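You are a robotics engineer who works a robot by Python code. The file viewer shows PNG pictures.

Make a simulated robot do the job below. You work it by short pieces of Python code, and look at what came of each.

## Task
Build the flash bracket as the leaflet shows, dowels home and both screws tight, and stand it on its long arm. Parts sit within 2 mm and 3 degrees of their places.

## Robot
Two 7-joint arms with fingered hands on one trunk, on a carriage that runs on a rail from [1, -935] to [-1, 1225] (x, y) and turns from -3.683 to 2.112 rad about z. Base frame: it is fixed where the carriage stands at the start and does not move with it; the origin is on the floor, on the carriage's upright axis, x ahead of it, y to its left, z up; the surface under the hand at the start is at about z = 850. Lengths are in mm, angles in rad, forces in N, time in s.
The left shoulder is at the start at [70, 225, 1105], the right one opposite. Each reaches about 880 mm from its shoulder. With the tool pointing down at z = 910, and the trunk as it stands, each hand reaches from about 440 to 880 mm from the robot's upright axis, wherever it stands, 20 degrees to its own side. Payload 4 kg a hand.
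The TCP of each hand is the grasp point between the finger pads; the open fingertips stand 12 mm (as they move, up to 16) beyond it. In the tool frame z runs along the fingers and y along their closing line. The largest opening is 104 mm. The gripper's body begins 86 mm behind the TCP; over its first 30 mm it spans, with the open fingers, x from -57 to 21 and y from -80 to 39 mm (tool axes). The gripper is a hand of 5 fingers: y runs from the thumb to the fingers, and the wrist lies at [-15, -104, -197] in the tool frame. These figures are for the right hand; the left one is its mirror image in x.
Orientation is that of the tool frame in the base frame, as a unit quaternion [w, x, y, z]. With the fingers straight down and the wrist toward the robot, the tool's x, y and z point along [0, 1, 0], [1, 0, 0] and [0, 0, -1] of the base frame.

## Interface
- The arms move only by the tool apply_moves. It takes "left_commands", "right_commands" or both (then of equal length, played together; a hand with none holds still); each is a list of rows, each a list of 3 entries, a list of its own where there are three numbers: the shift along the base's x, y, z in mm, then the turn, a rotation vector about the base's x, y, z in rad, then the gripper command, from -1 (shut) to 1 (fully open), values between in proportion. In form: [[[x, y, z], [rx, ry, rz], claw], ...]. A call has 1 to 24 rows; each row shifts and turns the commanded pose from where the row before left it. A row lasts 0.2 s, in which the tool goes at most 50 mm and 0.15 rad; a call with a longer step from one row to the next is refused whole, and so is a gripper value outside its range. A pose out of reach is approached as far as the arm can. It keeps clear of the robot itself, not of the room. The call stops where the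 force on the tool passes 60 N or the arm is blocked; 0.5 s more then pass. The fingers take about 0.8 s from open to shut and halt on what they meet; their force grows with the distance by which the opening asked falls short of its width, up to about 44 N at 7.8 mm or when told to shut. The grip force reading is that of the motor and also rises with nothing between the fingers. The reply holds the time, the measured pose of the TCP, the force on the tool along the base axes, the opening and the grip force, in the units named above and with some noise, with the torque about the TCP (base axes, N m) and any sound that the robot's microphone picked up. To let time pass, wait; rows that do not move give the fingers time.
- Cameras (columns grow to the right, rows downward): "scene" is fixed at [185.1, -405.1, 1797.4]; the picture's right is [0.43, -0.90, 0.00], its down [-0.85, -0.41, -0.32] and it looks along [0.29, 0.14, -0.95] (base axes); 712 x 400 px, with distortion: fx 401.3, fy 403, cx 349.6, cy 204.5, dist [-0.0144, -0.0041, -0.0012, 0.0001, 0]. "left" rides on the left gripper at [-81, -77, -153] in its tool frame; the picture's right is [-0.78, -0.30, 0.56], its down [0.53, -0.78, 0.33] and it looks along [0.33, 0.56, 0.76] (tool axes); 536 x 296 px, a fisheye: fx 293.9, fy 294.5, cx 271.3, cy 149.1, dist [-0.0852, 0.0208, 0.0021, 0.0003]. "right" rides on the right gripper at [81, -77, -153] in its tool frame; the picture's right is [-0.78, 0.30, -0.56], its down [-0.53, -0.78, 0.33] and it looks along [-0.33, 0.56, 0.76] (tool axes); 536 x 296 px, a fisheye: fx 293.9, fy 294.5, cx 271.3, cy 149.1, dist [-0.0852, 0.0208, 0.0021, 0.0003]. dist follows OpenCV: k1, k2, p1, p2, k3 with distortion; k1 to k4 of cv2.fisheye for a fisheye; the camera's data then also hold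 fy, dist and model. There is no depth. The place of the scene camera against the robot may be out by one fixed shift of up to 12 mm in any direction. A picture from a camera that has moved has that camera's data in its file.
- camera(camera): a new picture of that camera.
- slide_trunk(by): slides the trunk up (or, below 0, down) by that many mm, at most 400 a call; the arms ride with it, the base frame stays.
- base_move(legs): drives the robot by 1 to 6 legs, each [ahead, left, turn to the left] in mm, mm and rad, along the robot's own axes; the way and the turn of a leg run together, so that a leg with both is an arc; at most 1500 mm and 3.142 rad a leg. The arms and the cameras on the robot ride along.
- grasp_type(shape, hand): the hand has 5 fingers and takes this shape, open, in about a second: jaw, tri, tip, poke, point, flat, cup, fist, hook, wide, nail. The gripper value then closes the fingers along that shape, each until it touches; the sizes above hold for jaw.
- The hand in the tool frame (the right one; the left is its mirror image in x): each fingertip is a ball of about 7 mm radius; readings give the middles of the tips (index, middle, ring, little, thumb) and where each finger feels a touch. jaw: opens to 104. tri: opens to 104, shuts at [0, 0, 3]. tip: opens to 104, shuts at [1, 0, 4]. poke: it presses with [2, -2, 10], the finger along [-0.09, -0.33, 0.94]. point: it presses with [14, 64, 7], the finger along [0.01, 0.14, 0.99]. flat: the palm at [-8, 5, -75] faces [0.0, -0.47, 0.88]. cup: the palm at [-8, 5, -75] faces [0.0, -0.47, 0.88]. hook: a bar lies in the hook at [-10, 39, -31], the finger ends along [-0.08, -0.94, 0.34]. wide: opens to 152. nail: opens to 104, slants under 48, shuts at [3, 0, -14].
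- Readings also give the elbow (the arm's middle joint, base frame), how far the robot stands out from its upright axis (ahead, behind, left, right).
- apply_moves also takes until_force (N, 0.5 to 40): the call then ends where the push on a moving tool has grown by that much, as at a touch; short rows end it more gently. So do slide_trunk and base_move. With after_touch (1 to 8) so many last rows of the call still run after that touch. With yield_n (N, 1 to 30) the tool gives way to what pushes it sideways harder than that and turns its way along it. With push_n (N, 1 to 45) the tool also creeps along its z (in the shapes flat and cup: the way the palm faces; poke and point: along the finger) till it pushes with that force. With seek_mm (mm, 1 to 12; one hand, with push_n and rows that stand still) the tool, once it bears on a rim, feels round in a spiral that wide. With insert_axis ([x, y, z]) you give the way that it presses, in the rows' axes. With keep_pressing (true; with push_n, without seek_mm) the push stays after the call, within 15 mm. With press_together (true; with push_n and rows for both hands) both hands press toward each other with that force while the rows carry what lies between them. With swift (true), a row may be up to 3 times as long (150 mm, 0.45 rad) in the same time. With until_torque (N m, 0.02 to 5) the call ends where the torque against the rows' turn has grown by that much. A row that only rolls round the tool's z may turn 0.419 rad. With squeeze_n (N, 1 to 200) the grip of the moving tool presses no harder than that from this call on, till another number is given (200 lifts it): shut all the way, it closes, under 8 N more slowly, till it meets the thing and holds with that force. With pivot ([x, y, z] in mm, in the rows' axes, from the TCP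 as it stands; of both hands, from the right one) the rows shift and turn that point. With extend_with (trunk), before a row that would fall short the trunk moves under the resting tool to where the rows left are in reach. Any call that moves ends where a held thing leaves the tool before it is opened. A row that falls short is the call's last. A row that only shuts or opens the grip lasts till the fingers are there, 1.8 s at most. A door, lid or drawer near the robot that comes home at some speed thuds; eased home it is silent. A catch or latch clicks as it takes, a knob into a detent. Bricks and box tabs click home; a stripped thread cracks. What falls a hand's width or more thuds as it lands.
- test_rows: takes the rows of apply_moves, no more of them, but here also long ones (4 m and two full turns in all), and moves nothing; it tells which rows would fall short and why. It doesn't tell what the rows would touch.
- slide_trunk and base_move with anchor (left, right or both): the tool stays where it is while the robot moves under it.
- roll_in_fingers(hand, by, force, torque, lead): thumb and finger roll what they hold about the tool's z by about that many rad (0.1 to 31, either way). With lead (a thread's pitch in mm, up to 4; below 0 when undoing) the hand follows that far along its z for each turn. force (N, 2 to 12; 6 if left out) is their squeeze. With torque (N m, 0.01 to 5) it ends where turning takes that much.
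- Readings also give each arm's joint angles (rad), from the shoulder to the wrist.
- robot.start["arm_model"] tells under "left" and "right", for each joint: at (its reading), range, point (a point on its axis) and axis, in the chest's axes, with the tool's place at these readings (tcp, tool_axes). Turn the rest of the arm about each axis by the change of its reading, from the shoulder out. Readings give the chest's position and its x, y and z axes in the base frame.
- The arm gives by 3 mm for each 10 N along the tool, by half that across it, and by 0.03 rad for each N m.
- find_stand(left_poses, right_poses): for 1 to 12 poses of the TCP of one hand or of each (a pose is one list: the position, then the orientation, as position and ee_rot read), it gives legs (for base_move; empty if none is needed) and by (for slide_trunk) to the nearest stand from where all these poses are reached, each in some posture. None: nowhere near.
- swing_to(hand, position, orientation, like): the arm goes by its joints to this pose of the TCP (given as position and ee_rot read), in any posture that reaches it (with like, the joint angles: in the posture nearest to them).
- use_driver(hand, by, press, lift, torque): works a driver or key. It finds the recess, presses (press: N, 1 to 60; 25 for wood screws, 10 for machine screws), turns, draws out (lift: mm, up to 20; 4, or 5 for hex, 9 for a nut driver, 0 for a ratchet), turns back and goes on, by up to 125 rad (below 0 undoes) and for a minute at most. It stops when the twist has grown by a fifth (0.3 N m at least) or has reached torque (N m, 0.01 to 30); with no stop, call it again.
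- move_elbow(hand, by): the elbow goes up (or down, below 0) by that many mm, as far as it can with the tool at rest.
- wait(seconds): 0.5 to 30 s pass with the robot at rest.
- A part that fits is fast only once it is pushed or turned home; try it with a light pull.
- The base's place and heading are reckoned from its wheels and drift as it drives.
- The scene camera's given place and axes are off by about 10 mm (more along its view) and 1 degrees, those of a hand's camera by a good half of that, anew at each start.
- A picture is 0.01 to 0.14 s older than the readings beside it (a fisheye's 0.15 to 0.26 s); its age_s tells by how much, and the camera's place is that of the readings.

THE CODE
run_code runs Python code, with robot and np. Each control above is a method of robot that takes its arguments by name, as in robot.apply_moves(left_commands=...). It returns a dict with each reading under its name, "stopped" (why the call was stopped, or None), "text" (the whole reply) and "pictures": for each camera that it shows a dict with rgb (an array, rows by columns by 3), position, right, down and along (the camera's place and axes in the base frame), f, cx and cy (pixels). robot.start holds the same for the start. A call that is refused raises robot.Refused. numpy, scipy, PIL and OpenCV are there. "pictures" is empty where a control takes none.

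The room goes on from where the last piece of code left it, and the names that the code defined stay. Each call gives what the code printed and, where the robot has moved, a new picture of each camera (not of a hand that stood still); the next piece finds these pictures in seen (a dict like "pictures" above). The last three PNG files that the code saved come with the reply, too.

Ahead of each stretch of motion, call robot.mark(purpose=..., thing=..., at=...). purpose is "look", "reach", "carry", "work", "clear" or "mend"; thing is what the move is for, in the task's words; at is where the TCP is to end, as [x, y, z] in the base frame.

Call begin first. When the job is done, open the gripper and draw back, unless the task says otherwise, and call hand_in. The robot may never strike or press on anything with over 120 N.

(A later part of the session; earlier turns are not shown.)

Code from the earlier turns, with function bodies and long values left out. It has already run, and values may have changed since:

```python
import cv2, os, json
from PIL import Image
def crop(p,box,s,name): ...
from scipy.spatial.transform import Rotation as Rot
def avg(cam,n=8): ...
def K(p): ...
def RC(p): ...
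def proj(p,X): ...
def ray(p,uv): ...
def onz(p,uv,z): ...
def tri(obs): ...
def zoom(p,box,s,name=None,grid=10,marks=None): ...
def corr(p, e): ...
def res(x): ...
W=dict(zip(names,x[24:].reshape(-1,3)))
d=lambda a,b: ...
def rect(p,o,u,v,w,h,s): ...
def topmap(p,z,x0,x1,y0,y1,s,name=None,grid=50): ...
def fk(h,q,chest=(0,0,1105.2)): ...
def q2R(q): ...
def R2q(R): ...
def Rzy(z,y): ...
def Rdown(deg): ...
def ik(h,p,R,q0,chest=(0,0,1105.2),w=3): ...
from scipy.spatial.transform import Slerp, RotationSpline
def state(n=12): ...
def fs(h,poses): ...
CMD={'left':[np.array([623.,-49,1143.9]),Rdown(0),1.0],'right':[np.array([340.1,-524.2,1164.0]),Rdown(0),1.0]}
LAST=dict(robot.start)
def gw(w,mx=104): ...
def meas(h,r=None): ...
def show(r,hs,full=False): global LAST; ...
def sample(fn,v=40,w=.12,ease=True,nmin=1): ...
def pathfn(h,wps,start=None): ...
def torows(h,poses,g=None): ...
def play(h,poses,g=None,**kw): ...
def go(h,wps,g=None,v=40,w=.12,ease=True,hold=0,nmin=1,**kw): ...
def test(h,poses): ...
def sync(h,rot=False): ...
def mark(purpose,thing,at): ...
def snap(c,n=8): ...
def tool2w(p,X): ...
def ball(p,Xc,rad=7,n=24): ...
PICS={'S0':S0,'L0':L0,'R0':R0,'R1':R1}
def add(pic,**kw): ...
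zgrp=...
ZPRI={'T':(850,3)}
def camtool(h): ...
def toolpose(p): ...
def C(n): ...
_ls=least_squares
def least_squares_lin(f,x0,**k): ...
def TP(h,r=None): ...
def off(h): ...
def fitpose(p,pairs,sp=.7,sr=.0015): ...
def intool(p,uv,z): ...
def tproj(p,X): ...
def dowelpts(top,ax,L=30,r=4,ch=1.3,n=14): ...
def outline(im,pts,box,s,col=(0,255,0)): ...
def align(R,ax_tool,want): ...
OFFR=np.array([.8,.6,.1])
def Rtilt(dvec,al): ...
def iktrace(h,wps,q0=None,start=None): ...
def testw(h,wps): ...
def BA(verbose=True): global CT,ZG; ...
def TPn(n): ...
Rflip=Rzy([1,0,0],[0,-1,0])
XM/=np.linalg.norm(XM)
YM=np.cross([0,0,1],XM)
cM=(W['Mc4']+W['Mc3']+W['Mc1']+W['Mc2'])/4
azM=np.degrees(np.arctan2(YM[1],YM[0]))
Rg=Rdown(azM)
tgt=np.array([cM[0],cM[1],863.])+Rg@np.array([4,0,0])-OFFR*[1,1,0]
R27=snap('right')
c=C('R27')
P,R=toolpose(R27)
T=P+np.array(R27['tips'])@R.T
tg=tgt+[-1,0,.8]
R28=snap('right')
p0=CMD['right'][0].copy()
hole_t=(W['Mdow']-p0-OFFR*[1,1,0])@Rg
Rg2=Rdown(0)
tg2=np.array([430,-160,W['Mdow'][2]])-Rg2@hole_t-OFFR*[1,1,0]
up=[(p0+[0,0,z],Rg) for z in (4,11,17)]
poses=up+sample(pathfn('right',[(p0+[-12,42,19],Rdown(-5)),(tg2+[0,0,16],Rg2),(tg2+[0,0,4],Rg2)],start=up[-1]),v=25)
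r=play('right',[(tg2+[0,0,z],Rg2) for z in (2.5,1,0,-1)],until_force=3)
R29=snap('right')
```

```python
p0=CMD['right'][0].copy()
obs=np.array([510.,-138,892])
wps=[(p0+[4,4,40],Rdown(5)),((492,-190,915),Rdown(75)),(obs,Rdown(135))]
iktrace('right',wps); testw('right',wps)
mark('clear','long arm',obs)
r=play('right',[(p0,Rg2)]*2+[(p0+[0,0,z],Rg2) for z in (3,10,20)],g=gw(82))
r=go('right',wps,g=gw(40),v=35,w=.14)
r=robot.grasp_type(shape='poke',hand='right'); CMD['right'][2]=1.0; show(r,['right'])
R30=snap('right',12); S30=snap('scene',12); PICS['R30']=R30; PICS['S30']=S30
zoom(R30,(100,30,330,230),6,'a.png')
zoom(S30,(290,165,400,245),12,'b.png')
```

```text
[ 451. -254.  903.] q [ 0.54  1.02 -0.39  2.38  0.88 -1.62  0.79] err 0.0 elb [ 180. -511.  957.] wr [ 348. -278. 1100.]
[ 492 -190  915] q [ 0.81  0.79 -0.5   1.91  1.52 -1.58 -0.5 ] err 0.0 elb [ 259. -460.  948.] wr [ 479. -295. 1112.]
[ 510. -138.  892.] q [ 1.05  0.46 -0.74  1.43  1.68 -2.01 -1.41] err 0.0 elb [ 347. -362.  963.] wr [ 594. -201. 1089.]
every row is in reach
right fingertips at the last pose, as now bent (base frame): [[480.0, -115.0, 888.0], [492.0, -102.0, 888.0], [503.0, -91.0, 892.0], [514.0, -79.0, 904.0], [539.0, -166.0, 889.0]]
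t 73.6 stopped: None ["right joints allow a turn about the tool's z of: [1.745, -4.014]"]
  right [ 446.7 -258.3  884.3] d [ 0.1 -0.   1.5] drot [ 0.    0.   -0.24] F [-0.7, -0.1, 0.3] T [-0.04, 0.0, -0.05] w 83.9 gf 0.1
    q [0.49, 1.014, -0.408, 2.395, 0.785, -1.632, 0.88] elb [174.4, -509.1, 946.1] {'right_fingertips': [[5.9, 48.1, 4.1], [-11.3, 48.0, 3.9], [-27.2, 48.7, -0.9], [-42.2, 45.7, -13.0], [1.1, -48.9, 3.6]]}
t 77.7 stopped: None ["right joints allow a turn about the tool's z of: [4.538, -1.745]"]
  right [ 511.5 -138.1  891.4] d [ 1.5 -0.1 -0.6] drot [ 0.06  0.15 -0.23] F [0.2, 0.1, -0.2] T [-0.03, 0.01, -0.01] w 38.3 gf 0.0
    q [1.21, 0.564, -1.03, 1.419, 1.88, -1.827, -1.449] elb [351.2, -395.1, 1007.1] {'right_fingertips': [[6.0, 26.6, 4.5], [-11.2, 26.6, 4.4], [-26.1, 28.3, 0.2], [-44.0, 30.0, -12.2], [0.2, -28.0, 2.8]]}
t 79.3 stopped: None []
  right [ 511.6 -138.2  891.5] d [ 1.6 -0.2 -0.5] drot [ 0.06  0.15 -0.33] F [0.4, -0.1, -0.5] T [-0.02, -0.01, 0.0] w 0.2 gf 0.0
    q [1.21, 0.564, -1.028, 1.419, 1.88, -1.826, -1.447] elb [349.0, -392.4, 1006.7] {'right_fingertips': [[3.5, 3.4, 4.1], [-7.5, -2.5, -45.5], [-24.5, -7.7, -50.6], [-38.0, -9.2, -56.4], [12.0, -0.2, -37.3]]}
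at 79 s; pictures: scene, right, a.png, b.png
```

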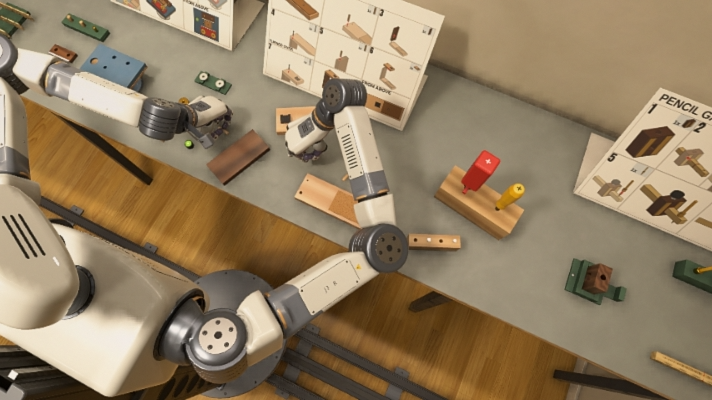

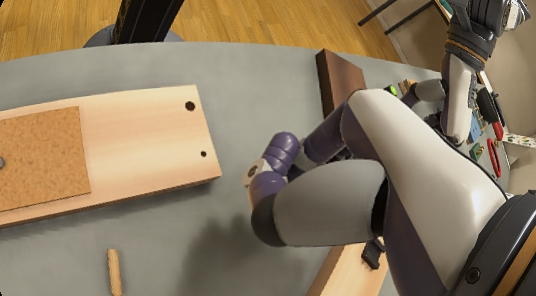

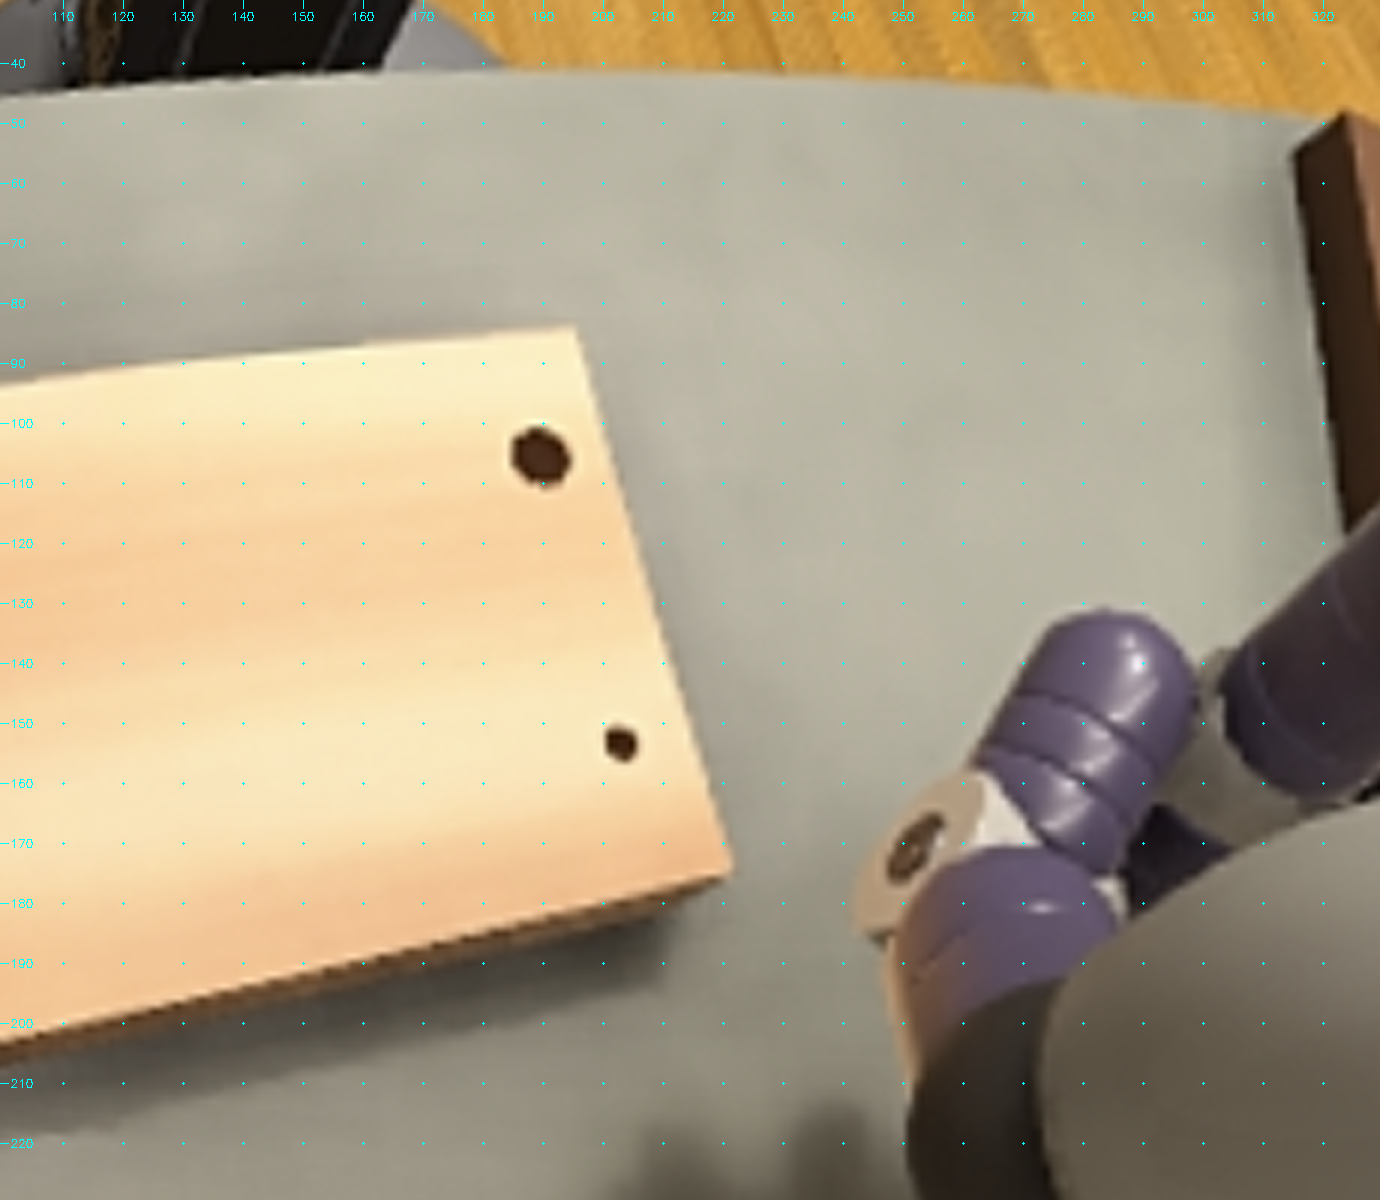

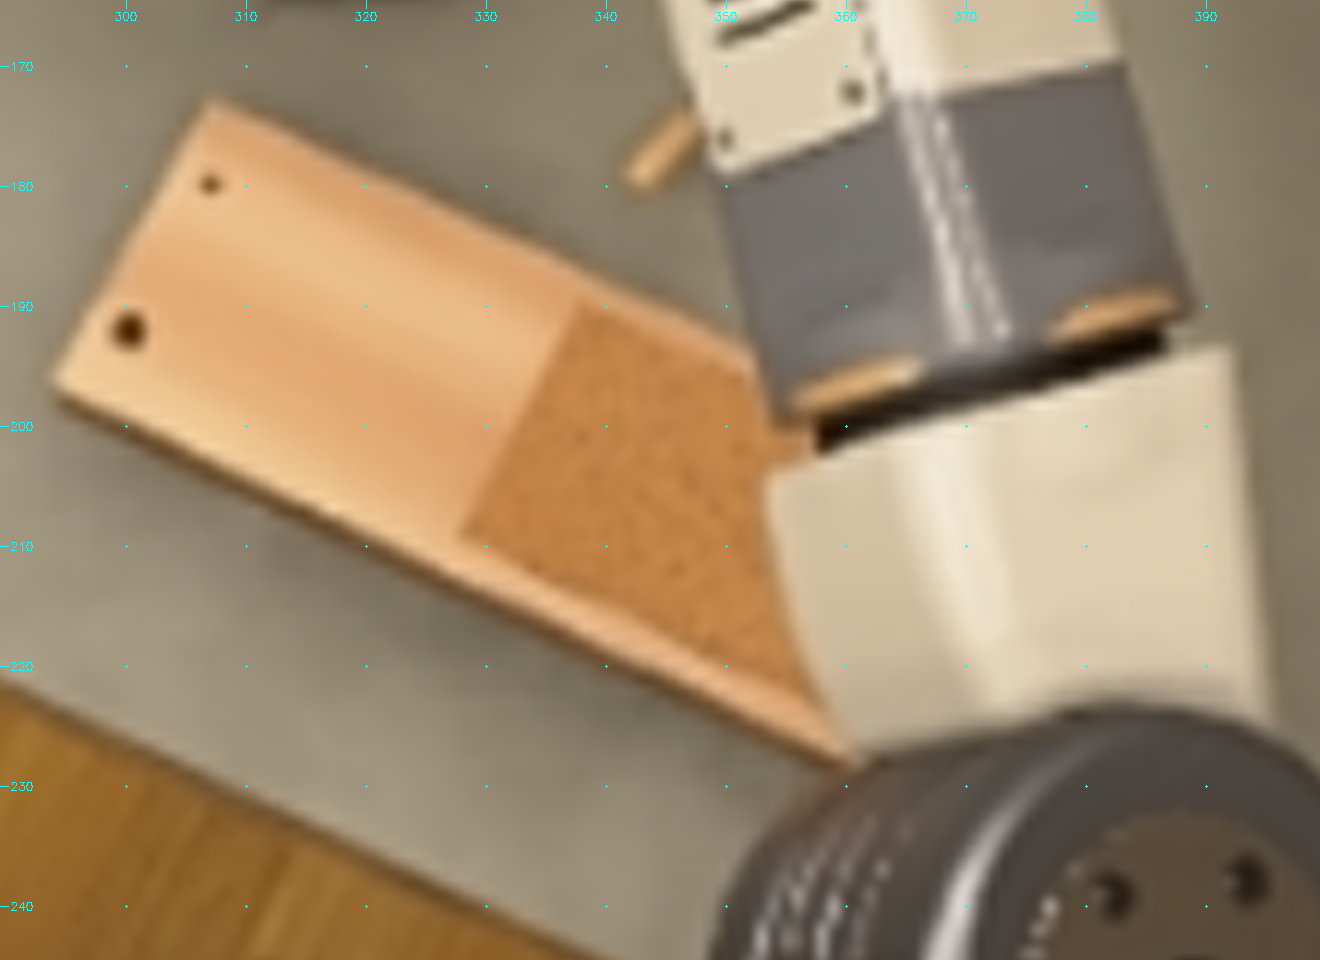

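```python
add('R30',Ndow=(189.6,105.7),Nscr=(203.0,153.3),Nc2=(195.6,83.6),Nc1=(222.2,174.6),Uc3=(324.2,47.6),Uc3b=(314.8,54.7))
add('S30',Ndow=(300.3,192.1),Nscr=(307.0,179.8),Nc1=(307.2,172.2),Nc2=(293.5,196.3),NK1=(327.8,209.2),NK2=(337.9,189.3))
PICS['R29']=R29
zoom(R29,(80,50,290,250),6,'a.png')
zgrp['L']+=['Ndow','Nscr','Nc1','Nc2'];zgrp['K']+=['NK1','NK2']
ZPRI['T']=(850.2,.6)
def blob(p,uv,r=7,dark=True):
    im=p['rgb'].astype(float).mean(2); x,y=int(round(uv[0])),int(round(uv[1])); sub=im[y-r:y+r+1,x-r:x+r+1]
    yy,xx=np.mgrid[-r:r+1,-r:r+1]; rr=np.hypot(xx,yy); bg=np.median(sub[(rr>r-1.2)&(rr<=r+.2)]); fg=np.percentile(sub[rr<r*.5],30)
    w=np.clip(((bg-sub)/(bg-fg)-.2)/.6,0,1)*(rr<=r); return np.array([x+(w*xx).sum()/w.sum(),y+(w*yy).sum()/w.sum()])
print(blob(R30,(189.6,105.7),8),blob(R30,(203,153.3),5),blob(R29,(121,135),10),blob(R29,(155,89),6))
add('R29',Ndow=tuple(blob(R29,(121,135),10)),Nscr=tuple(blob(R29,(155,89),6)))
BA(['Ndow','Nscr','Nc1','Nc2','Uc1','Uc2','Uc3','Uc4'])
print('edge',onz(C('R30'),[(110,45.3),(200,41.2),(300,47)],850))
```

```text
[189.625 105.701] [203.049 153.545] [120.817 135.173] [154.75   88.699]
cost 99.1 {'scene': [0.3122, 6.8886, -12.6306, -0.0164, 0.0066, 0.0011], 'left': [6.7139, 3.1365, -1.3122, -0.0047, 0.0033, 0.0028], 'right': [1.1051, 2.5184, 3.6993, 0.0, -0.0027, -0.0072]} {'L': 866.4, 'T': 849.4, 'H': 888.3, 'B': 918.5, 'd': 901.2, 's': 897.7, 'K': 867.4, 'dl': 853.4}
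tips [('R0', [0.2, 0.8]), ('R0', [-0.3, -0.4]), ('R0', [-0.7, 0.2]), ('L0', [0.9, 0.3]), ('L0', [0.7, -0.1]), ('L0', [1.0, 0.9]), ('R1', [-0.4, 0.4]), ('R1', [1.6, 0.3]), ('R2', [-0.4, 0.3]), ('R5', [-0.8, -0.9]), ('R5', [1.5, -0.5]), ('L17', [0.2, -0.7]), ('L17', [-0.2, 0.4])]
PE {'L0': [-0.2, 0.3, 0.7, 0.1, -1.0, 0.5], 'R0': [1.0, 0.1, 0.1, 0.6, 0.4, -1.4], 'R1': [-0.1, 0.6, -0.0, -0.8, 0.4, 1.4], 'R2': [-0.2, 0.3, -0.1, -0.2, -0.2, 0.9], 'R3': [-0.9, -0.1, -0.0, 0.1, -1.2, -0.3], 'R4': [0.1, -0.1, 0.3, 0.0, 0.1, -0.0], 'R5': [-0.6, -0.1, 0.4, -0.4, -0.3, -0.5], 'R8': [0.0, -0.0, 0.0, -0.0, 0.0, 0.0], 'R16': [-0.2, 0.5, 0.3, -0.8, -0.4, -0.0], 'L15': [-0.4, 0.0, 0.5, 0.1, -1.2, 0.1], 'L17': [-0.1, 0.7, -0.2, 0.3, 0.6, 0.1], 'L18': [-1.7, -1.7, -1.4, 0.1, -1.1, -0.7], 'L23': [0.0, -0.0, -0.0, -0.0, 0.0, -0.0], 'R27': [0.3, -0.8, -0.4, 0.9, 0.3, -0.1], 'R30': [0.2, -0.6, -0.3, 0.8, 0.6, 0.2], 'R29': [-0.5, -0.1, -0.3, 0.1, -0.5, 0.0]}
Ndow [ 430.3 -160.   866.4] [0.5 0.5 0.5] [('R30', [-0.1, -0.0]), ('S30', [0.1, -0.2]), ('R29', [-0.1, -0.0])]
Nscr [ 466.6 -160.4  866.4] [0.5 0.5 0.5] [('R30', [0.0, -0.0]), ('S30', [0.2, -0.2]), ('R29', [-0.0, 0.0])]
Nc1 [ 484.  -151.3  866.4] [0.5 0.5 0.5] [('R30', [0.0, 0.0]), ('S30', [-0.0, 0.1])]
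Nc2 [ 412.6 -150.1  866.4] [0.5 0.6 0.5] [('R30', [0.0, 0.0]), ('S30', [0.1, 0.1])]
Uc1 [532.   36.4 866.3] [0.6 0.7 0.5] [('L17', [0.3, -0.1]), ('S0', [-0.1, -0.2]), ('L18', [-0.3, 0.3])]
Uc2 [505.1 -28.1 866.3] [0.5 0.6 0.5] [('S0', [-0.3, -0.0]), ('R0', [0.0, 0.0]), ('L17', [-0.3, 0.3]), ('L18', [0.2, -0.2])]
Uc3 [367.5  28.3 866.4] [0.7 0.9 0.5] [('S0', [-0.0, 0.2]), ('R30', [-0.0, -0.1])]
Uc4 [392.9  92.8 866.4] [1.1 1.3 0.5] [('S0', [0.0, 0.0])]
edge [[ 358.621 -210.395  850.   ]
 [ 358.107 -124.859  850.   ]
 [ 358.203    5.857  850.   ]]
at 79 s; pictures: a.png
```

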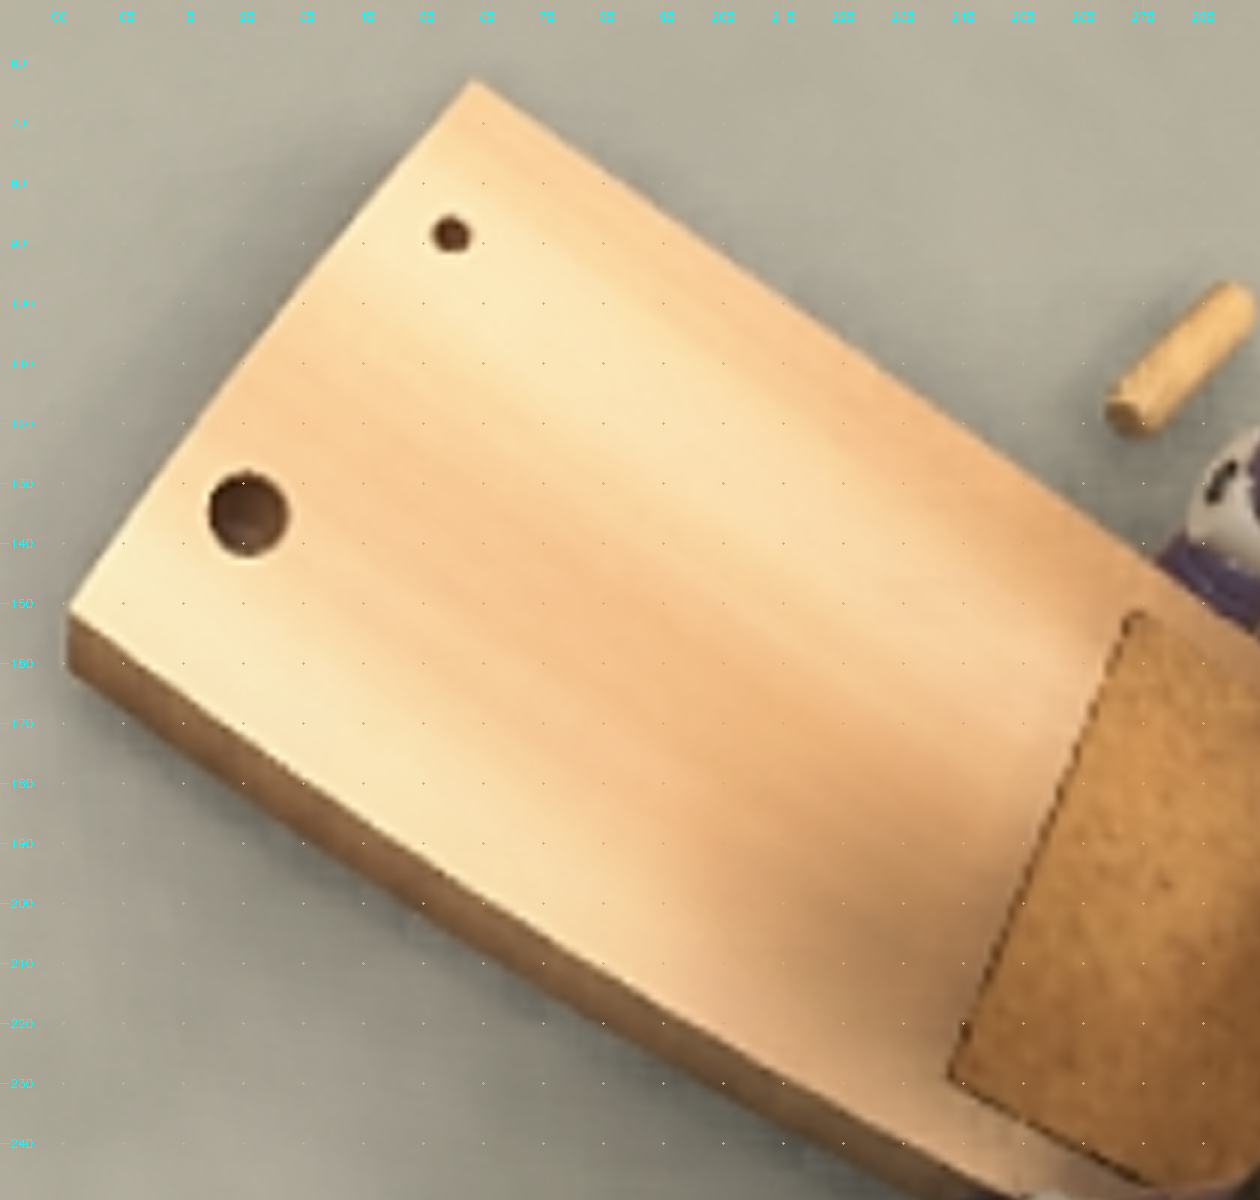

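```python
print(LAST.get('left_touch'),LAST['left_fingertips'],LAST['left_gripper_force'])
SPH=np.array([[81,-77,-153,32],[45,-85,-165,15],[-15,-104,-197,55],[-15,-71,-153,40],[-17,-35,-105,40],[0,-40,-85,22],[10,25,-65,14],[-45,20,-70,14]],float)
def spheres(h,p,R):
    s=SPH.copy()
    if h=='left': s[:,0]*=-1
    return p+s[:,:3]@R.T,s[:,3]
def tabclear(h,poses):
    out=[]
    for p,R in poses:
        c,r=spheres(h,p,R); out.append(np.hypot(np.maximum(358-c[:,0],0),np.maximum(c[:,2]-850,0))-r)
    return np.array(out).min(0).round(0)
def handclear(h,poses):
    o='left' if h=='right' else 'right'; c2,r2=spheres(o,*CMD[o][:2]); c2=np.r_[c2,[CMD[o][0]]]; r2=np.r_[r2,15]; m=1e9
    for p,R in poses:
        c,r=spheres(h,p,R); c=np.r_[c,[p]]; r=np.r_[r,15]; m=min(m,(np.linalg.norm(c[:,None]-c2[None],axis=2)-r[:,None]-r2[None]).min())
    return round(m)
L31=snap('left',12)
en=intool(L31,[(278.3,182.0),(239.0,201.0)],-10.5); dlowL=en[0]; daxL=(en[0]-en[1])/np.linalg.norm(en[0]-en[1])
Rf=align(Rflip,daxL,[0,0,-1]); hole=W['Ndow'].copy()
tgt=hole+[0,0,12]-Rf@dlowL; print(tgt,Rf)
Rmid=Slerp([0,1],Rot.from_matrix([CMD['left'][1],Rf]))(.5).as_matrix()
wps=[((488,70,915),None),((455,-30,950),Rmid),((440,-130,945),Rf),(tgt,Rf)]
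poses=sample(pathfn('left',wps),v=30,w=.12); print(len(poses),tabclear('left',poses),handclear('left',poses))
test('left',poses); iktrace('left',[(np.array(p,float),CMD['left'][1] if R is None else R) for p,R in wps])
im=zoom(L31,(215,145,295,225),10,grid=10,marks=tproj(L31,en));Image.fromarray((255*(im/255.)**.7).astype(np.uint8)).save('a.png')
```

```text
[[-2.4, 2.1, -9.6], None, None, None, [-1.4, -5.9, -12.0]] [[-4.3, 5.9, -12.3], [9.1, -3.2, -57.1], [25.3, -5.0, -62.7], [37.0, -6.6, -68.6], [-2.9, -11.0, -15.1]] 5.5
[ 440.83  -161.71   899.784] [[ 0.     0.     1.   ]
 [ 0.111 -0.994  0.   ]
 [ 0.994  0.111  0.   ]]
22 [38. 67. 71. 50. 27. 23. 29. 83.] 18
every row is in reach
left fingertips at the last pose, as now bent (base frame): [[428.0, -169.0, 896.0], [384.0, -158.0, 908.0], [377.0, -154.0, 923.0], [372.0, -152.0, 935.0], [426.0, -152.0, 895.0]]
[488.  70. 915.] q [ 1.81  0.63 -1.8   2.18  1.02 -1.32  1.54] err 0.0 elb [ 348.  411. 1167.] wr [ 386.   97. 1112.]
[455. -30. 950.] q [ 1.96  0.08 -2.02  2.32  0.5  -1.69  1.47] err 0.0 elb [ 389.  236. 1225.] wr [ 260.   -5. 1056.]
[ 440. -130.  945.] q [ 2.04 -0.4  -2.41  2.18  0.01 -1.77  1.17] err 0.0 elb [ 351.   80. 1232.] wr [243. -25. 948.]
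[ 441. -162.  900.] q [ 1.81 -0.4  -2.41  2.01 -0.1  -1.75  1.03] err 0.0 elb [ 373.   80. 1163.] wr [244. -56. 903.]
at 79 s; pictures: scene, a.png
```

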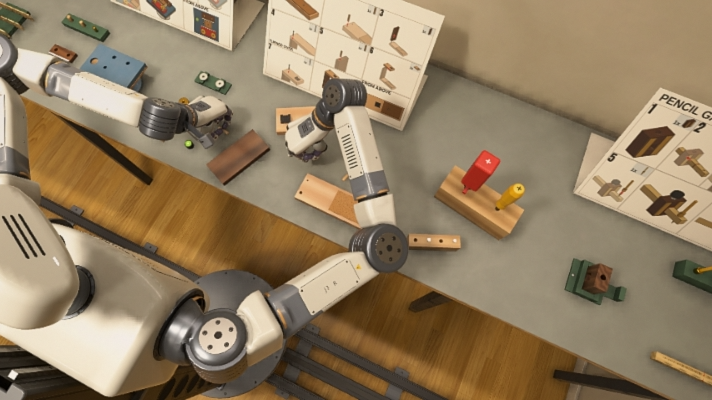

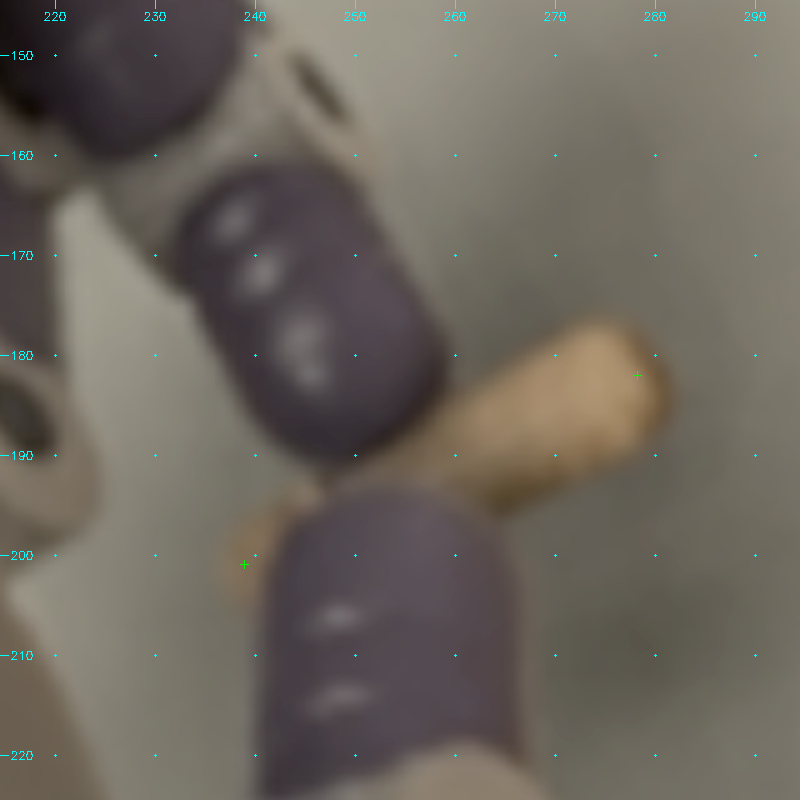

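```python
wps=[((488,70,915),None),((450,-25,945),Rmid),((434,-125,925),Rf),(tgt,Rf)]
poses=sample(pathfn('left',wps),v=30,w=.11); print(len(poses),tabclear('left',poses),handclear('left',poses))
mark('carry','dowel',tgt-[0,0,18])
r=play('left',poses)
R32=snap('right',12); L32=snap('left',12); S32=snap('scene')
P,R=toolpose(L32); print(P,P+R@dlowL)
cR=C('R30')
box=np.array((160,60,230,130)); im=zoom(R32,box,16,grid=5,marks=proj(cR,[hole,hole+[0,0,12]])); outline(im,proj(cR,P+dowelpts(en[1],daxL)@R.T),box,16); Image.fromarray(im).save('a.png')
```

```text
23 [38. 67. 71. 50. 27. 23. 29. 83.] 31
t 84.4 stopped: None ["left joints allow a turn about the tool's z of: [1.047, -1.745]"]
  left [ 441.7 -162.   897.6] d [ 0.9 -0.3 -2.2] drot [-0.3   0.17  0.15] F [-0.3, 0.4, 0.3] T [-0.01, -0.01, -0.01] w 0.7 gf 4.7
    q [1.571, -0.176, -2.251, 2.014, -0.344, -1.679, 0.696] elb [404.1, 152.2, 1090.7] {'left_fingertips': [[-4.3, 5.9, -12.3], [9.1, -3.2, -57.1], [25.3, -5.0, -62.7], [37.0, -6.6, -68.6], [-2.9, -11.0, -15.1]], 'left_touch': [[-0.8, 0.5, -8.9], None, None, None, [-1.1, -6.0, -10.4]]}
[ 442.662 -162.785  898.895] [ 432.137 -161.22   877.498]
at 84 s; pictures: scene, left, a.png
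```

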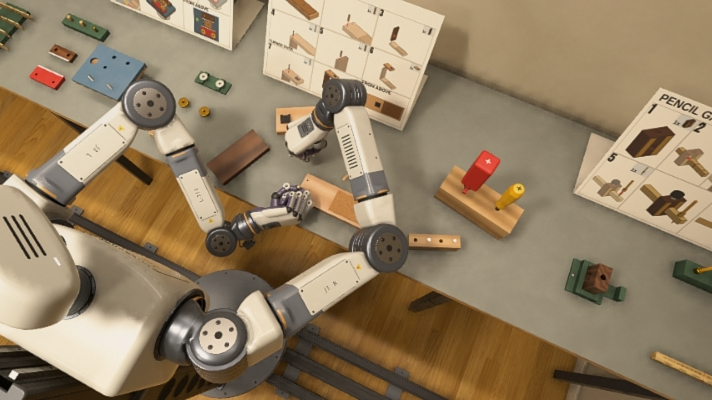

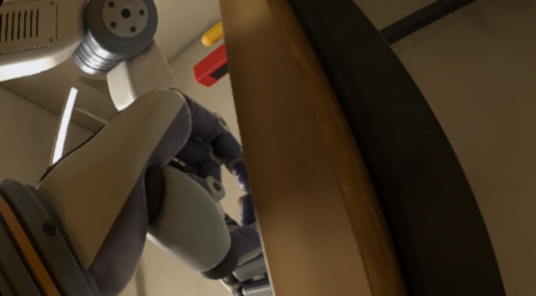

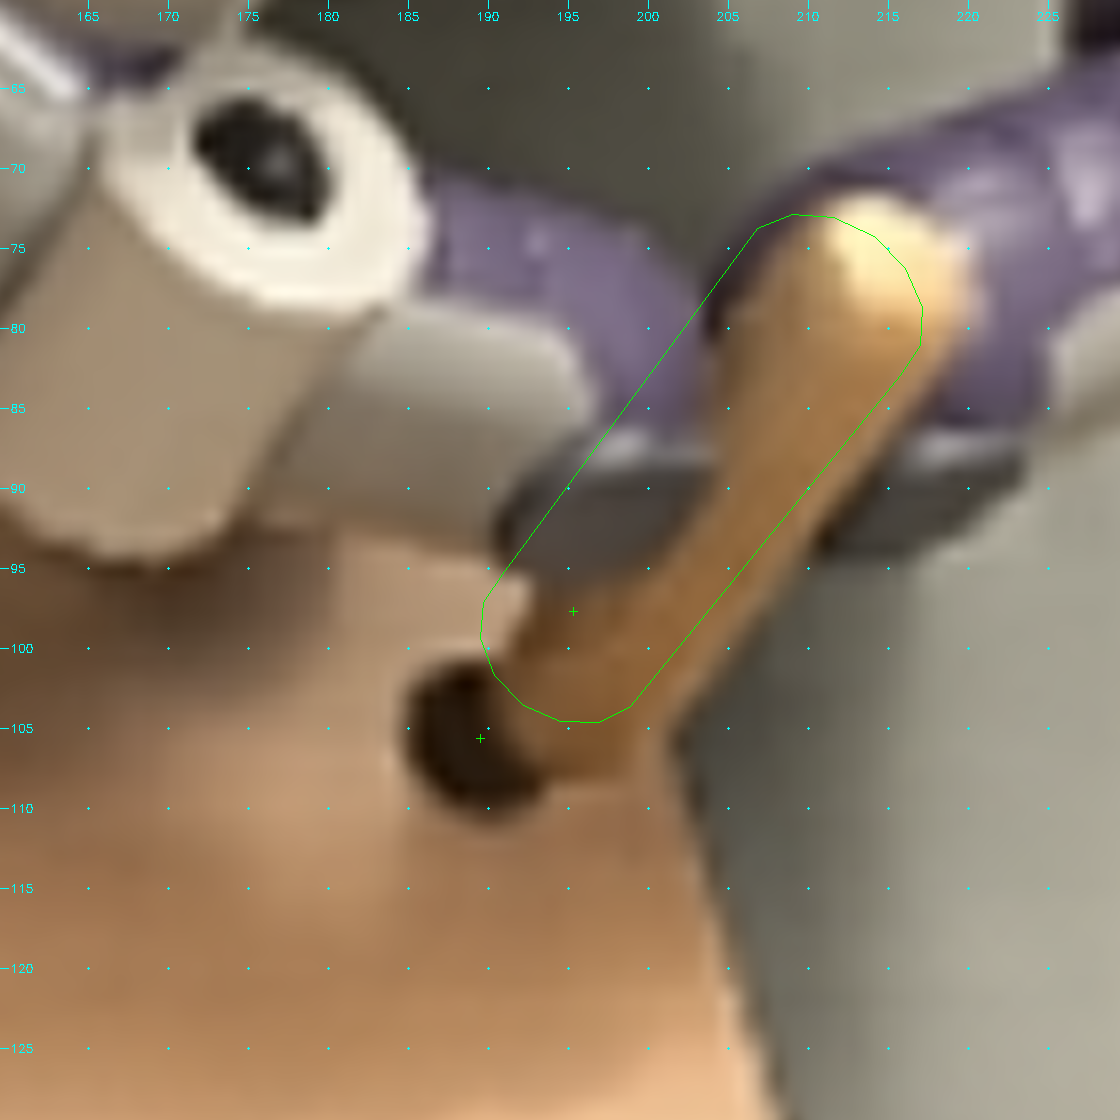

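```python
def fitdowel(obsT,obsW,Ptool,Rtool,pinch,x0,sp=1.5,L=30):
    # obsT: (pic,low px,top px,sigma) in own camera ; obsW: (camera,low px,top px,sigma)
    def un(x):
        a=x[3:6]/np.linalg.norm(x[3:6]); return x[:3],a,x[6:9]
    def f(x):
        low,a,o=un(x); top=low-a*L; r=[o/sp,[np.linalg.norm(x[3:6])-1]]
        v=pinch-low; r.append((v-a*(v@a))/.7)
        for p,l,t,s in obsT: r.append((tproj(p,[low,top])-[l,t]).ravel()/np.repeat(s,2))
        for c,l,t,s in obsW: r.append((proj(c,Ptool+o+np.array([low,top])@Rtool.T)-[l,t]).ravel()/np.repeat(s,2))
        return np.concatenate(r)
    s=_ls(f,np.r_[x0,0,0,0]); low,a,o=un(s.x); print('res',s.fun.round(1)); return low,a,o
Pm=(toolpose(L32)[0]+meas('left')[0]+CMD['left'][0]+[.5,0,-1])/3; Rm=toolpose(L32)[1]
low,a,o=fitdowel([(L31,(278.6,181.7),(239.3,201.3),[.5,1.0])],[(cR,(195.6,103.2),(215.3,75.6),[.6,.4])],Pm,Rm,np.array([-3.5,-2.6,-10.7]),np.r_[dlowL,daxL])
print(low,a,o,'world low',Pm+o+Rm@low,'axis',Rm@a,np.degrees(np.arccos(-(Rm@a)[2])))
box=np.array((175,60,230,120)); im=zoom(R32,box,14,grid=5,marks=proj(cR,[hole])); outline(im,proj(cR,Pm+o+dowelpts(low-30*a,a)@Rm.T),box,14)
box=np.array((230,160,285,220)); im2=zoom(L31,box,14,grid=5); outline(im2,tproj(L31,dowelpts(low-30*a,a)),box,14)
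Image.fromarray(np.hstack([im,im2])).save('a.png')
```

```text
res [ 0.6  0.6  0.2 -0.  -0.  -0.3 -0.3  0.5 -0.1 -1.1  0.8  0.  -0.4 -0.1  0.2]
[-20.673  -3.034  -8.682] [-0.994 -0.039  0.106] [0.895 0.882 0.352] world low [ 434.087 -160.686  877.902] axis [ 0.105 -0.077 -0.992] 7.452853824397603
at 84 s; pictures: a.png
```

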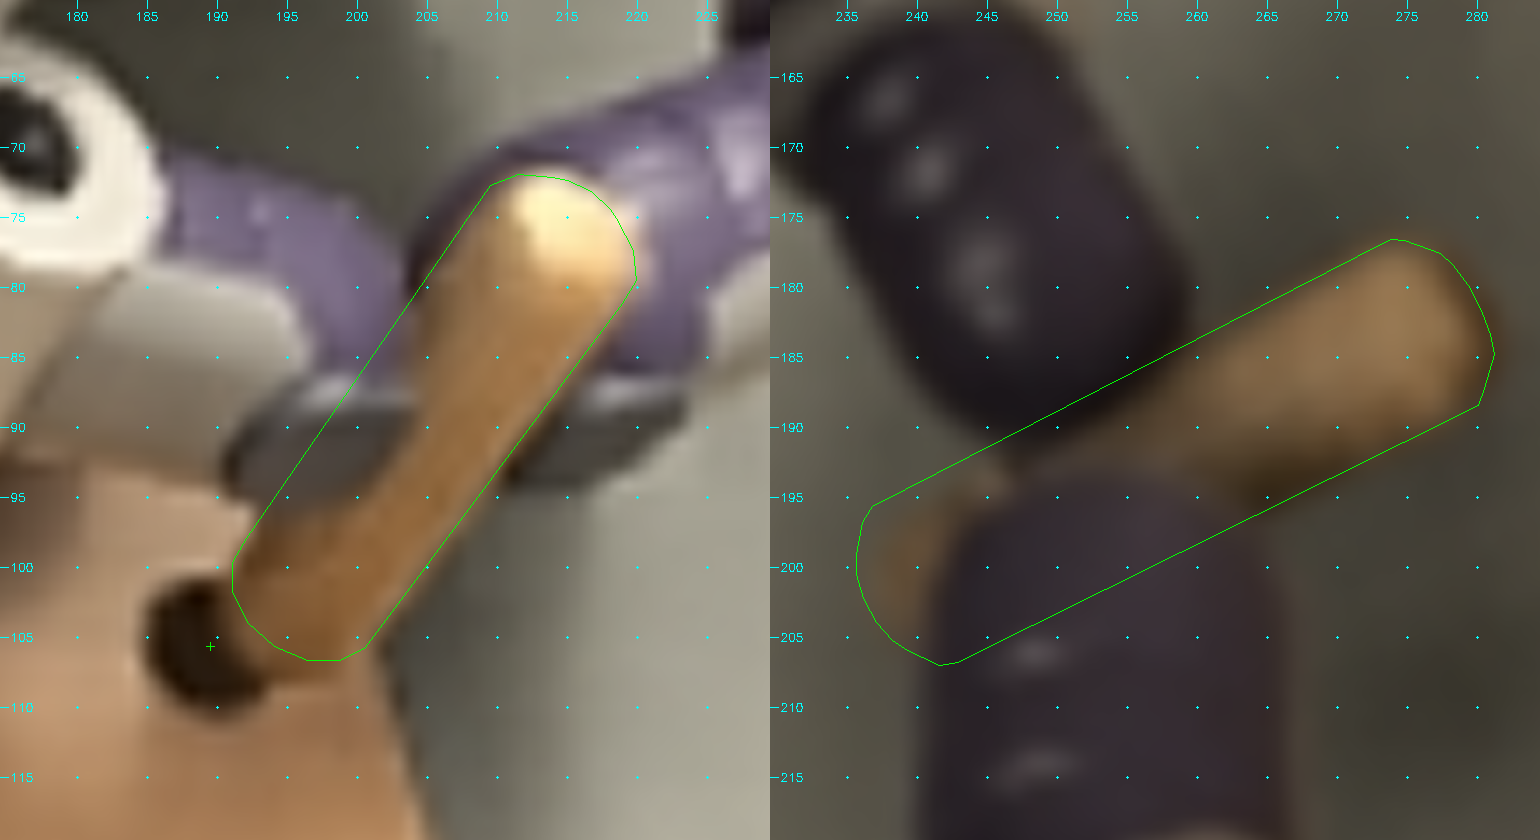

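```python
low,a,o=fitdowel([(L31,(278.6,181.7),(239.8,201.3),[.5,1.0])],[(cR,(195.0,104.6),(215.3,75.6),[.5,.4])],Pm,Rm,np.array([-3.5,-2.6,-10.7]),np.r_[dlowL,daxL])
Pw=Pm+o; print(low,a,o,'world low',Pw+Rm@low,'axis',Rm@a)
Q=align(Rm,a,[0,0,-1])@Rm.T
Rf2=Q@CMD['left'][1]; Rm2=Q@Rm
dP=(hole+[0,0,3]-Rm2@low)-Pw; print(dP)
tgt=CMD['left'][0]+dP
r=go('left',[(tgt,Rf2)],v=5,w=.06)
R33=snap('right',12); Pw=Pw+dP; Rm=Rm2
box=np.array((170,65,230,125)); im=zoom(R33,box,18,grid=5,marks=proj(cR,[hole])); outline(im,proj(cR,Pw+dowelpts(low-30*a,a)@Rm.T),box,18); Image.fromarray(im).save('a.png')
print(proj(cR,Pw+np.array([low,low-30*a])@Rm.T), TP('left')[0]-Pw)
```

```text
res [ 0.8  0.4  0.2  0.  -0.1 -0.4 -0.6  0.9 -0.4 -1.8  1.3  0.2 -0.5 -0.2  0.3]
[-20.45   -2.575  -7.896] [-0.99  -0.013  0.141] [1.168 0.543 0.241] world low [ 435.147 -161.455  878.064] axis [ 0.14  -0.102 -0.985]
[ -2.019  -0.598 -10.113]
t 85.9 stopped: None ["left joints allow a turn about the tool's z of: [1.222, -1.745]"]
  left [ 439.4 -162.   889.2] d [ 0.6  0.3 -0.5] drot [-0.1   0.25  0.13] F [0.1, -0.5, -0.9] T [0.0, 0.02, -0.01] w 0.7 gf 5.0
    q [1.468, -0.065, -2.087, 2.054, -0.248, -1.531, 0.485] elb [403.6, 185.7, 1058.5] {'left_fingertips': [[-4.3, 5.9, -12.3], [9.1, -3.2, -57.1], [25.3, -5.0, -62.7], [37.0, -6.6, -68.6], [-2.9, -11.0, -15.1]], 'left_touch': [[-0.3, 1.5, -8.5], None, None, None, [-1.8, -5.6, -11.7]]}
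[[190.909 103.738]
 [207.289  81.874]] [-2.818 -1.126  0.803]
at 86 s; pictures: scene, left, a.png
```

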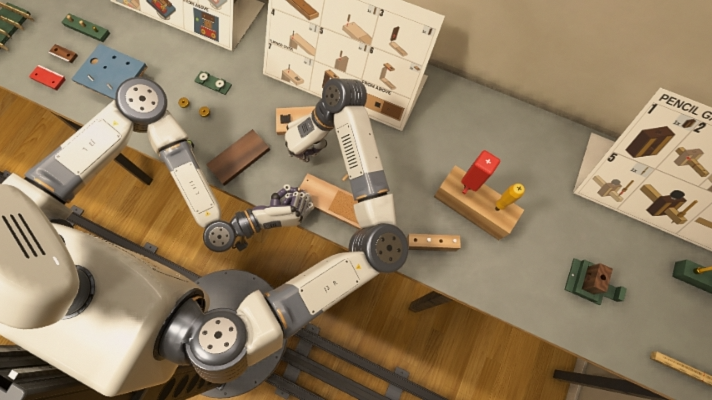

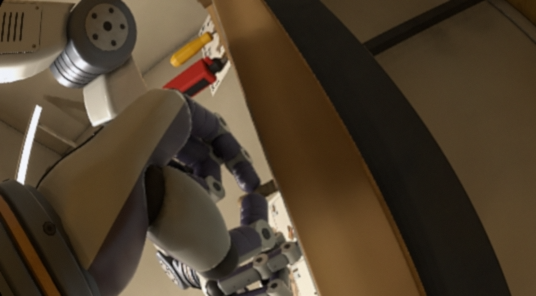

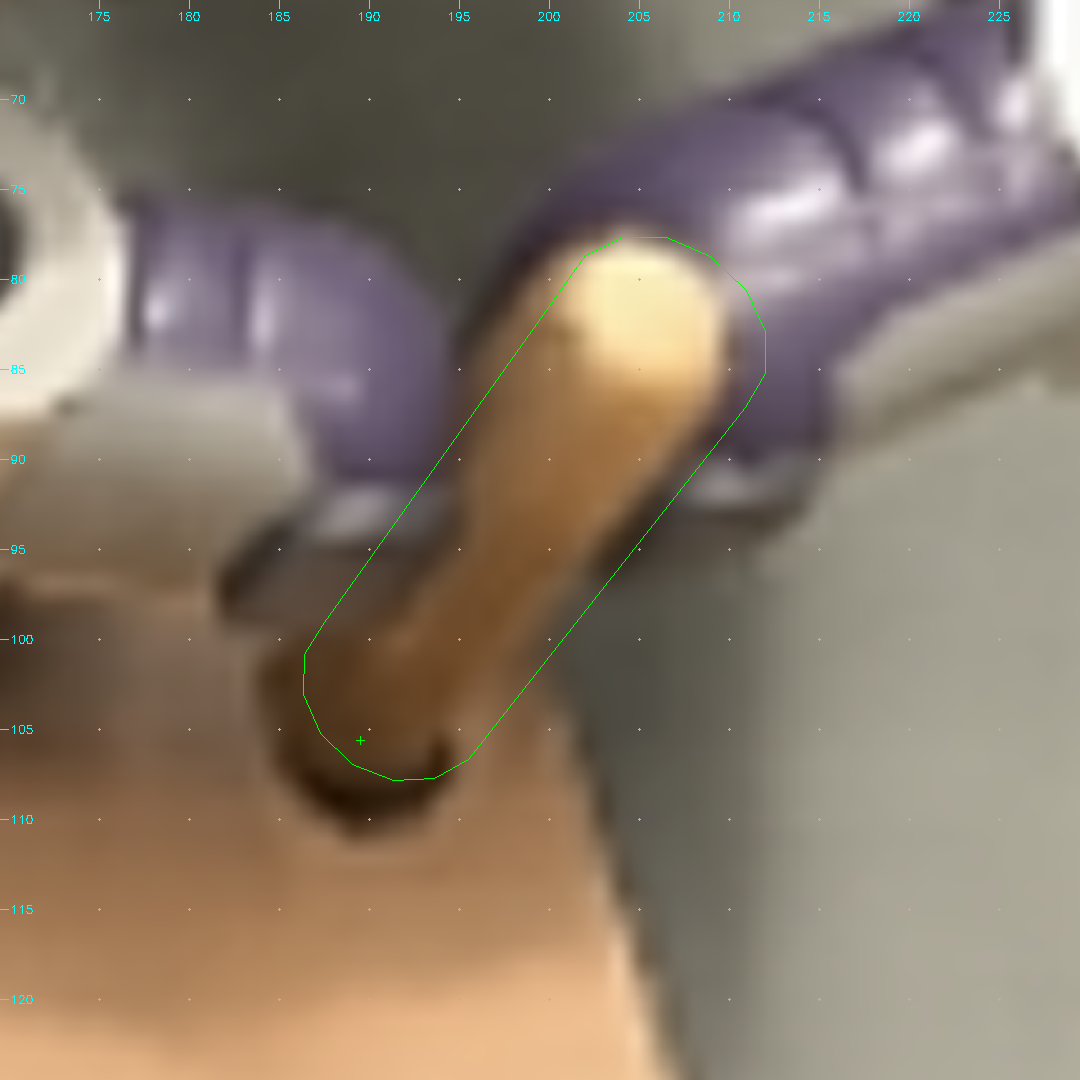

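```python
lowpx=np.array([188.8,103.5]); X=onz(cR,lowpx,hole[2]+3)[0]; print(X-hole)
X2=onz(cR,(205.3,81.6),hole[2]+33)[0]; print(X2-hole)
dP=np.r_[-((X+X2)/2-hole)[:2],-2.0]
p0=CMD['left'][0].copy()
r=play('left',[(p0+dP*[.7,.7,.3],Rf2),(p0+dP,Rf2)])
R34=snap('right',12)
box=np.array((170,65,230,125)); im=zoom(R34,box,18,grid=5,marks=proj(cR,[hole,hole+[0,0,31]])); im=(255*(im/255.)**.7).astype(np.uint8); outline(im,proj(cR,dowelpts(hole+[0,0,31],[0,0,-1])),box,18); Image.fromarray(im).save('a.png')
```

```text
[-0.372 -1.576  3.   ]
[-0.293 -1.341 33.   ]
t 86.7 stopped: None ["left joints allow a turn about the tool's z of: [1.396, -1.745]"]
  left [ 439.  -160.5  888.6] d [-0.1  0.3  0.9] drot [-0.1   0.25  0.13] F [0.7, -0.4, 1.1] T [0.01, -0.02, -0.04] w 0.7 gf 5.0
    q [1.421, -0.031, -2.053, 2.058, -0.281, -1.515, 0.428] elb [402.5, 196.4, 1042.4] {'left_fingertips': [[-4.3, 5.9, -12.3], [9.1, -3.2, -57.1], [25.3, -5.0, -62.7], [37.0, -6.6, -68.6], [-2.9, -11.0, -15.1]], 'left_touch': [[-0.6, 1.0, -8.8], None, None, None, [-2.0, -6.3, -10.6]]}
at 87 s; pictures: scene, a.png
```

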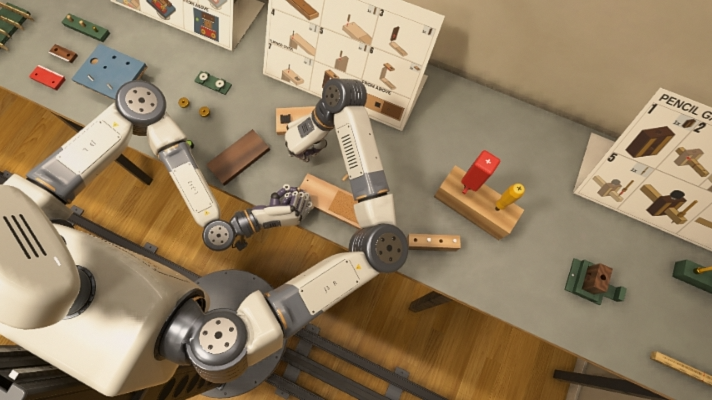

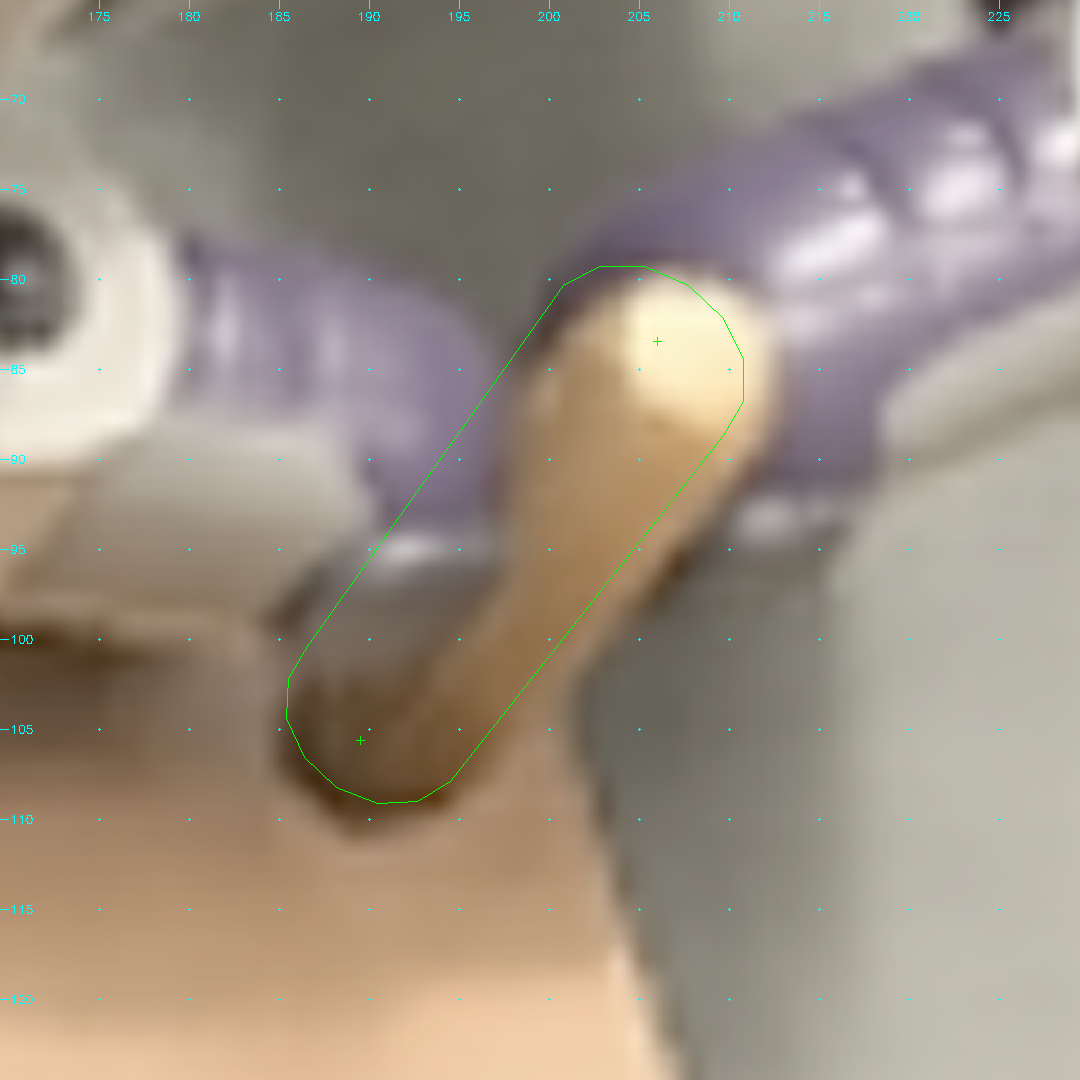

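```python
def strip(p,c,base,h0=-6,h1=38,w=12,s=20):
    # view rectified on the vertical plane through base that faces the camera
    v=base-c['position']; v[2]=0; v/=np.linalg.norm(v); u=np.cross(v,[0,0,1.])
    q=dict(c); q['rgb']=p['rgb']
    im=rect(q,base+[0,0,h1]-u*w,u,np.array([0,0,-1.]),2*w,h1-h0,s); im=(255*(im/255.)**.65).astype(np.uint8).copy()
    for x in (-4,0,4): 
        for y in range(0,im.shape[0],12): cv2.line(im,(int((w+x)*s),y),(int((w+x)*s),y+3),(0,255,0),1)
    for z in range(0,h1,5): cv2.line(im,(0,int((h1-z)*s)),(15,int((h1-z)*s)),(0,255,255),1); cv2.putText(im,str(z),(18,int((h1-z)*s)+4),0,.45,(0,255,255),1)
    return im,u,v
ims=[strip(p,cR,hole,h0=-10)[0] for p in (R30,R33,R34)]; print(strip(R34,cR,hole)[1:])
Image.fromarray(np.hstack(ims)).save('a.png')
print(blob(R30,(203,153.3),5),blob(R34,(203,153.3),5))
```

```text
(array([ 0.738,  0.675, -0.   ]), array([-0.675,  0.738,  0.   ]))
[203.049 153.545] [203.16  153.738]
at 87 s; pictures: a.png
```

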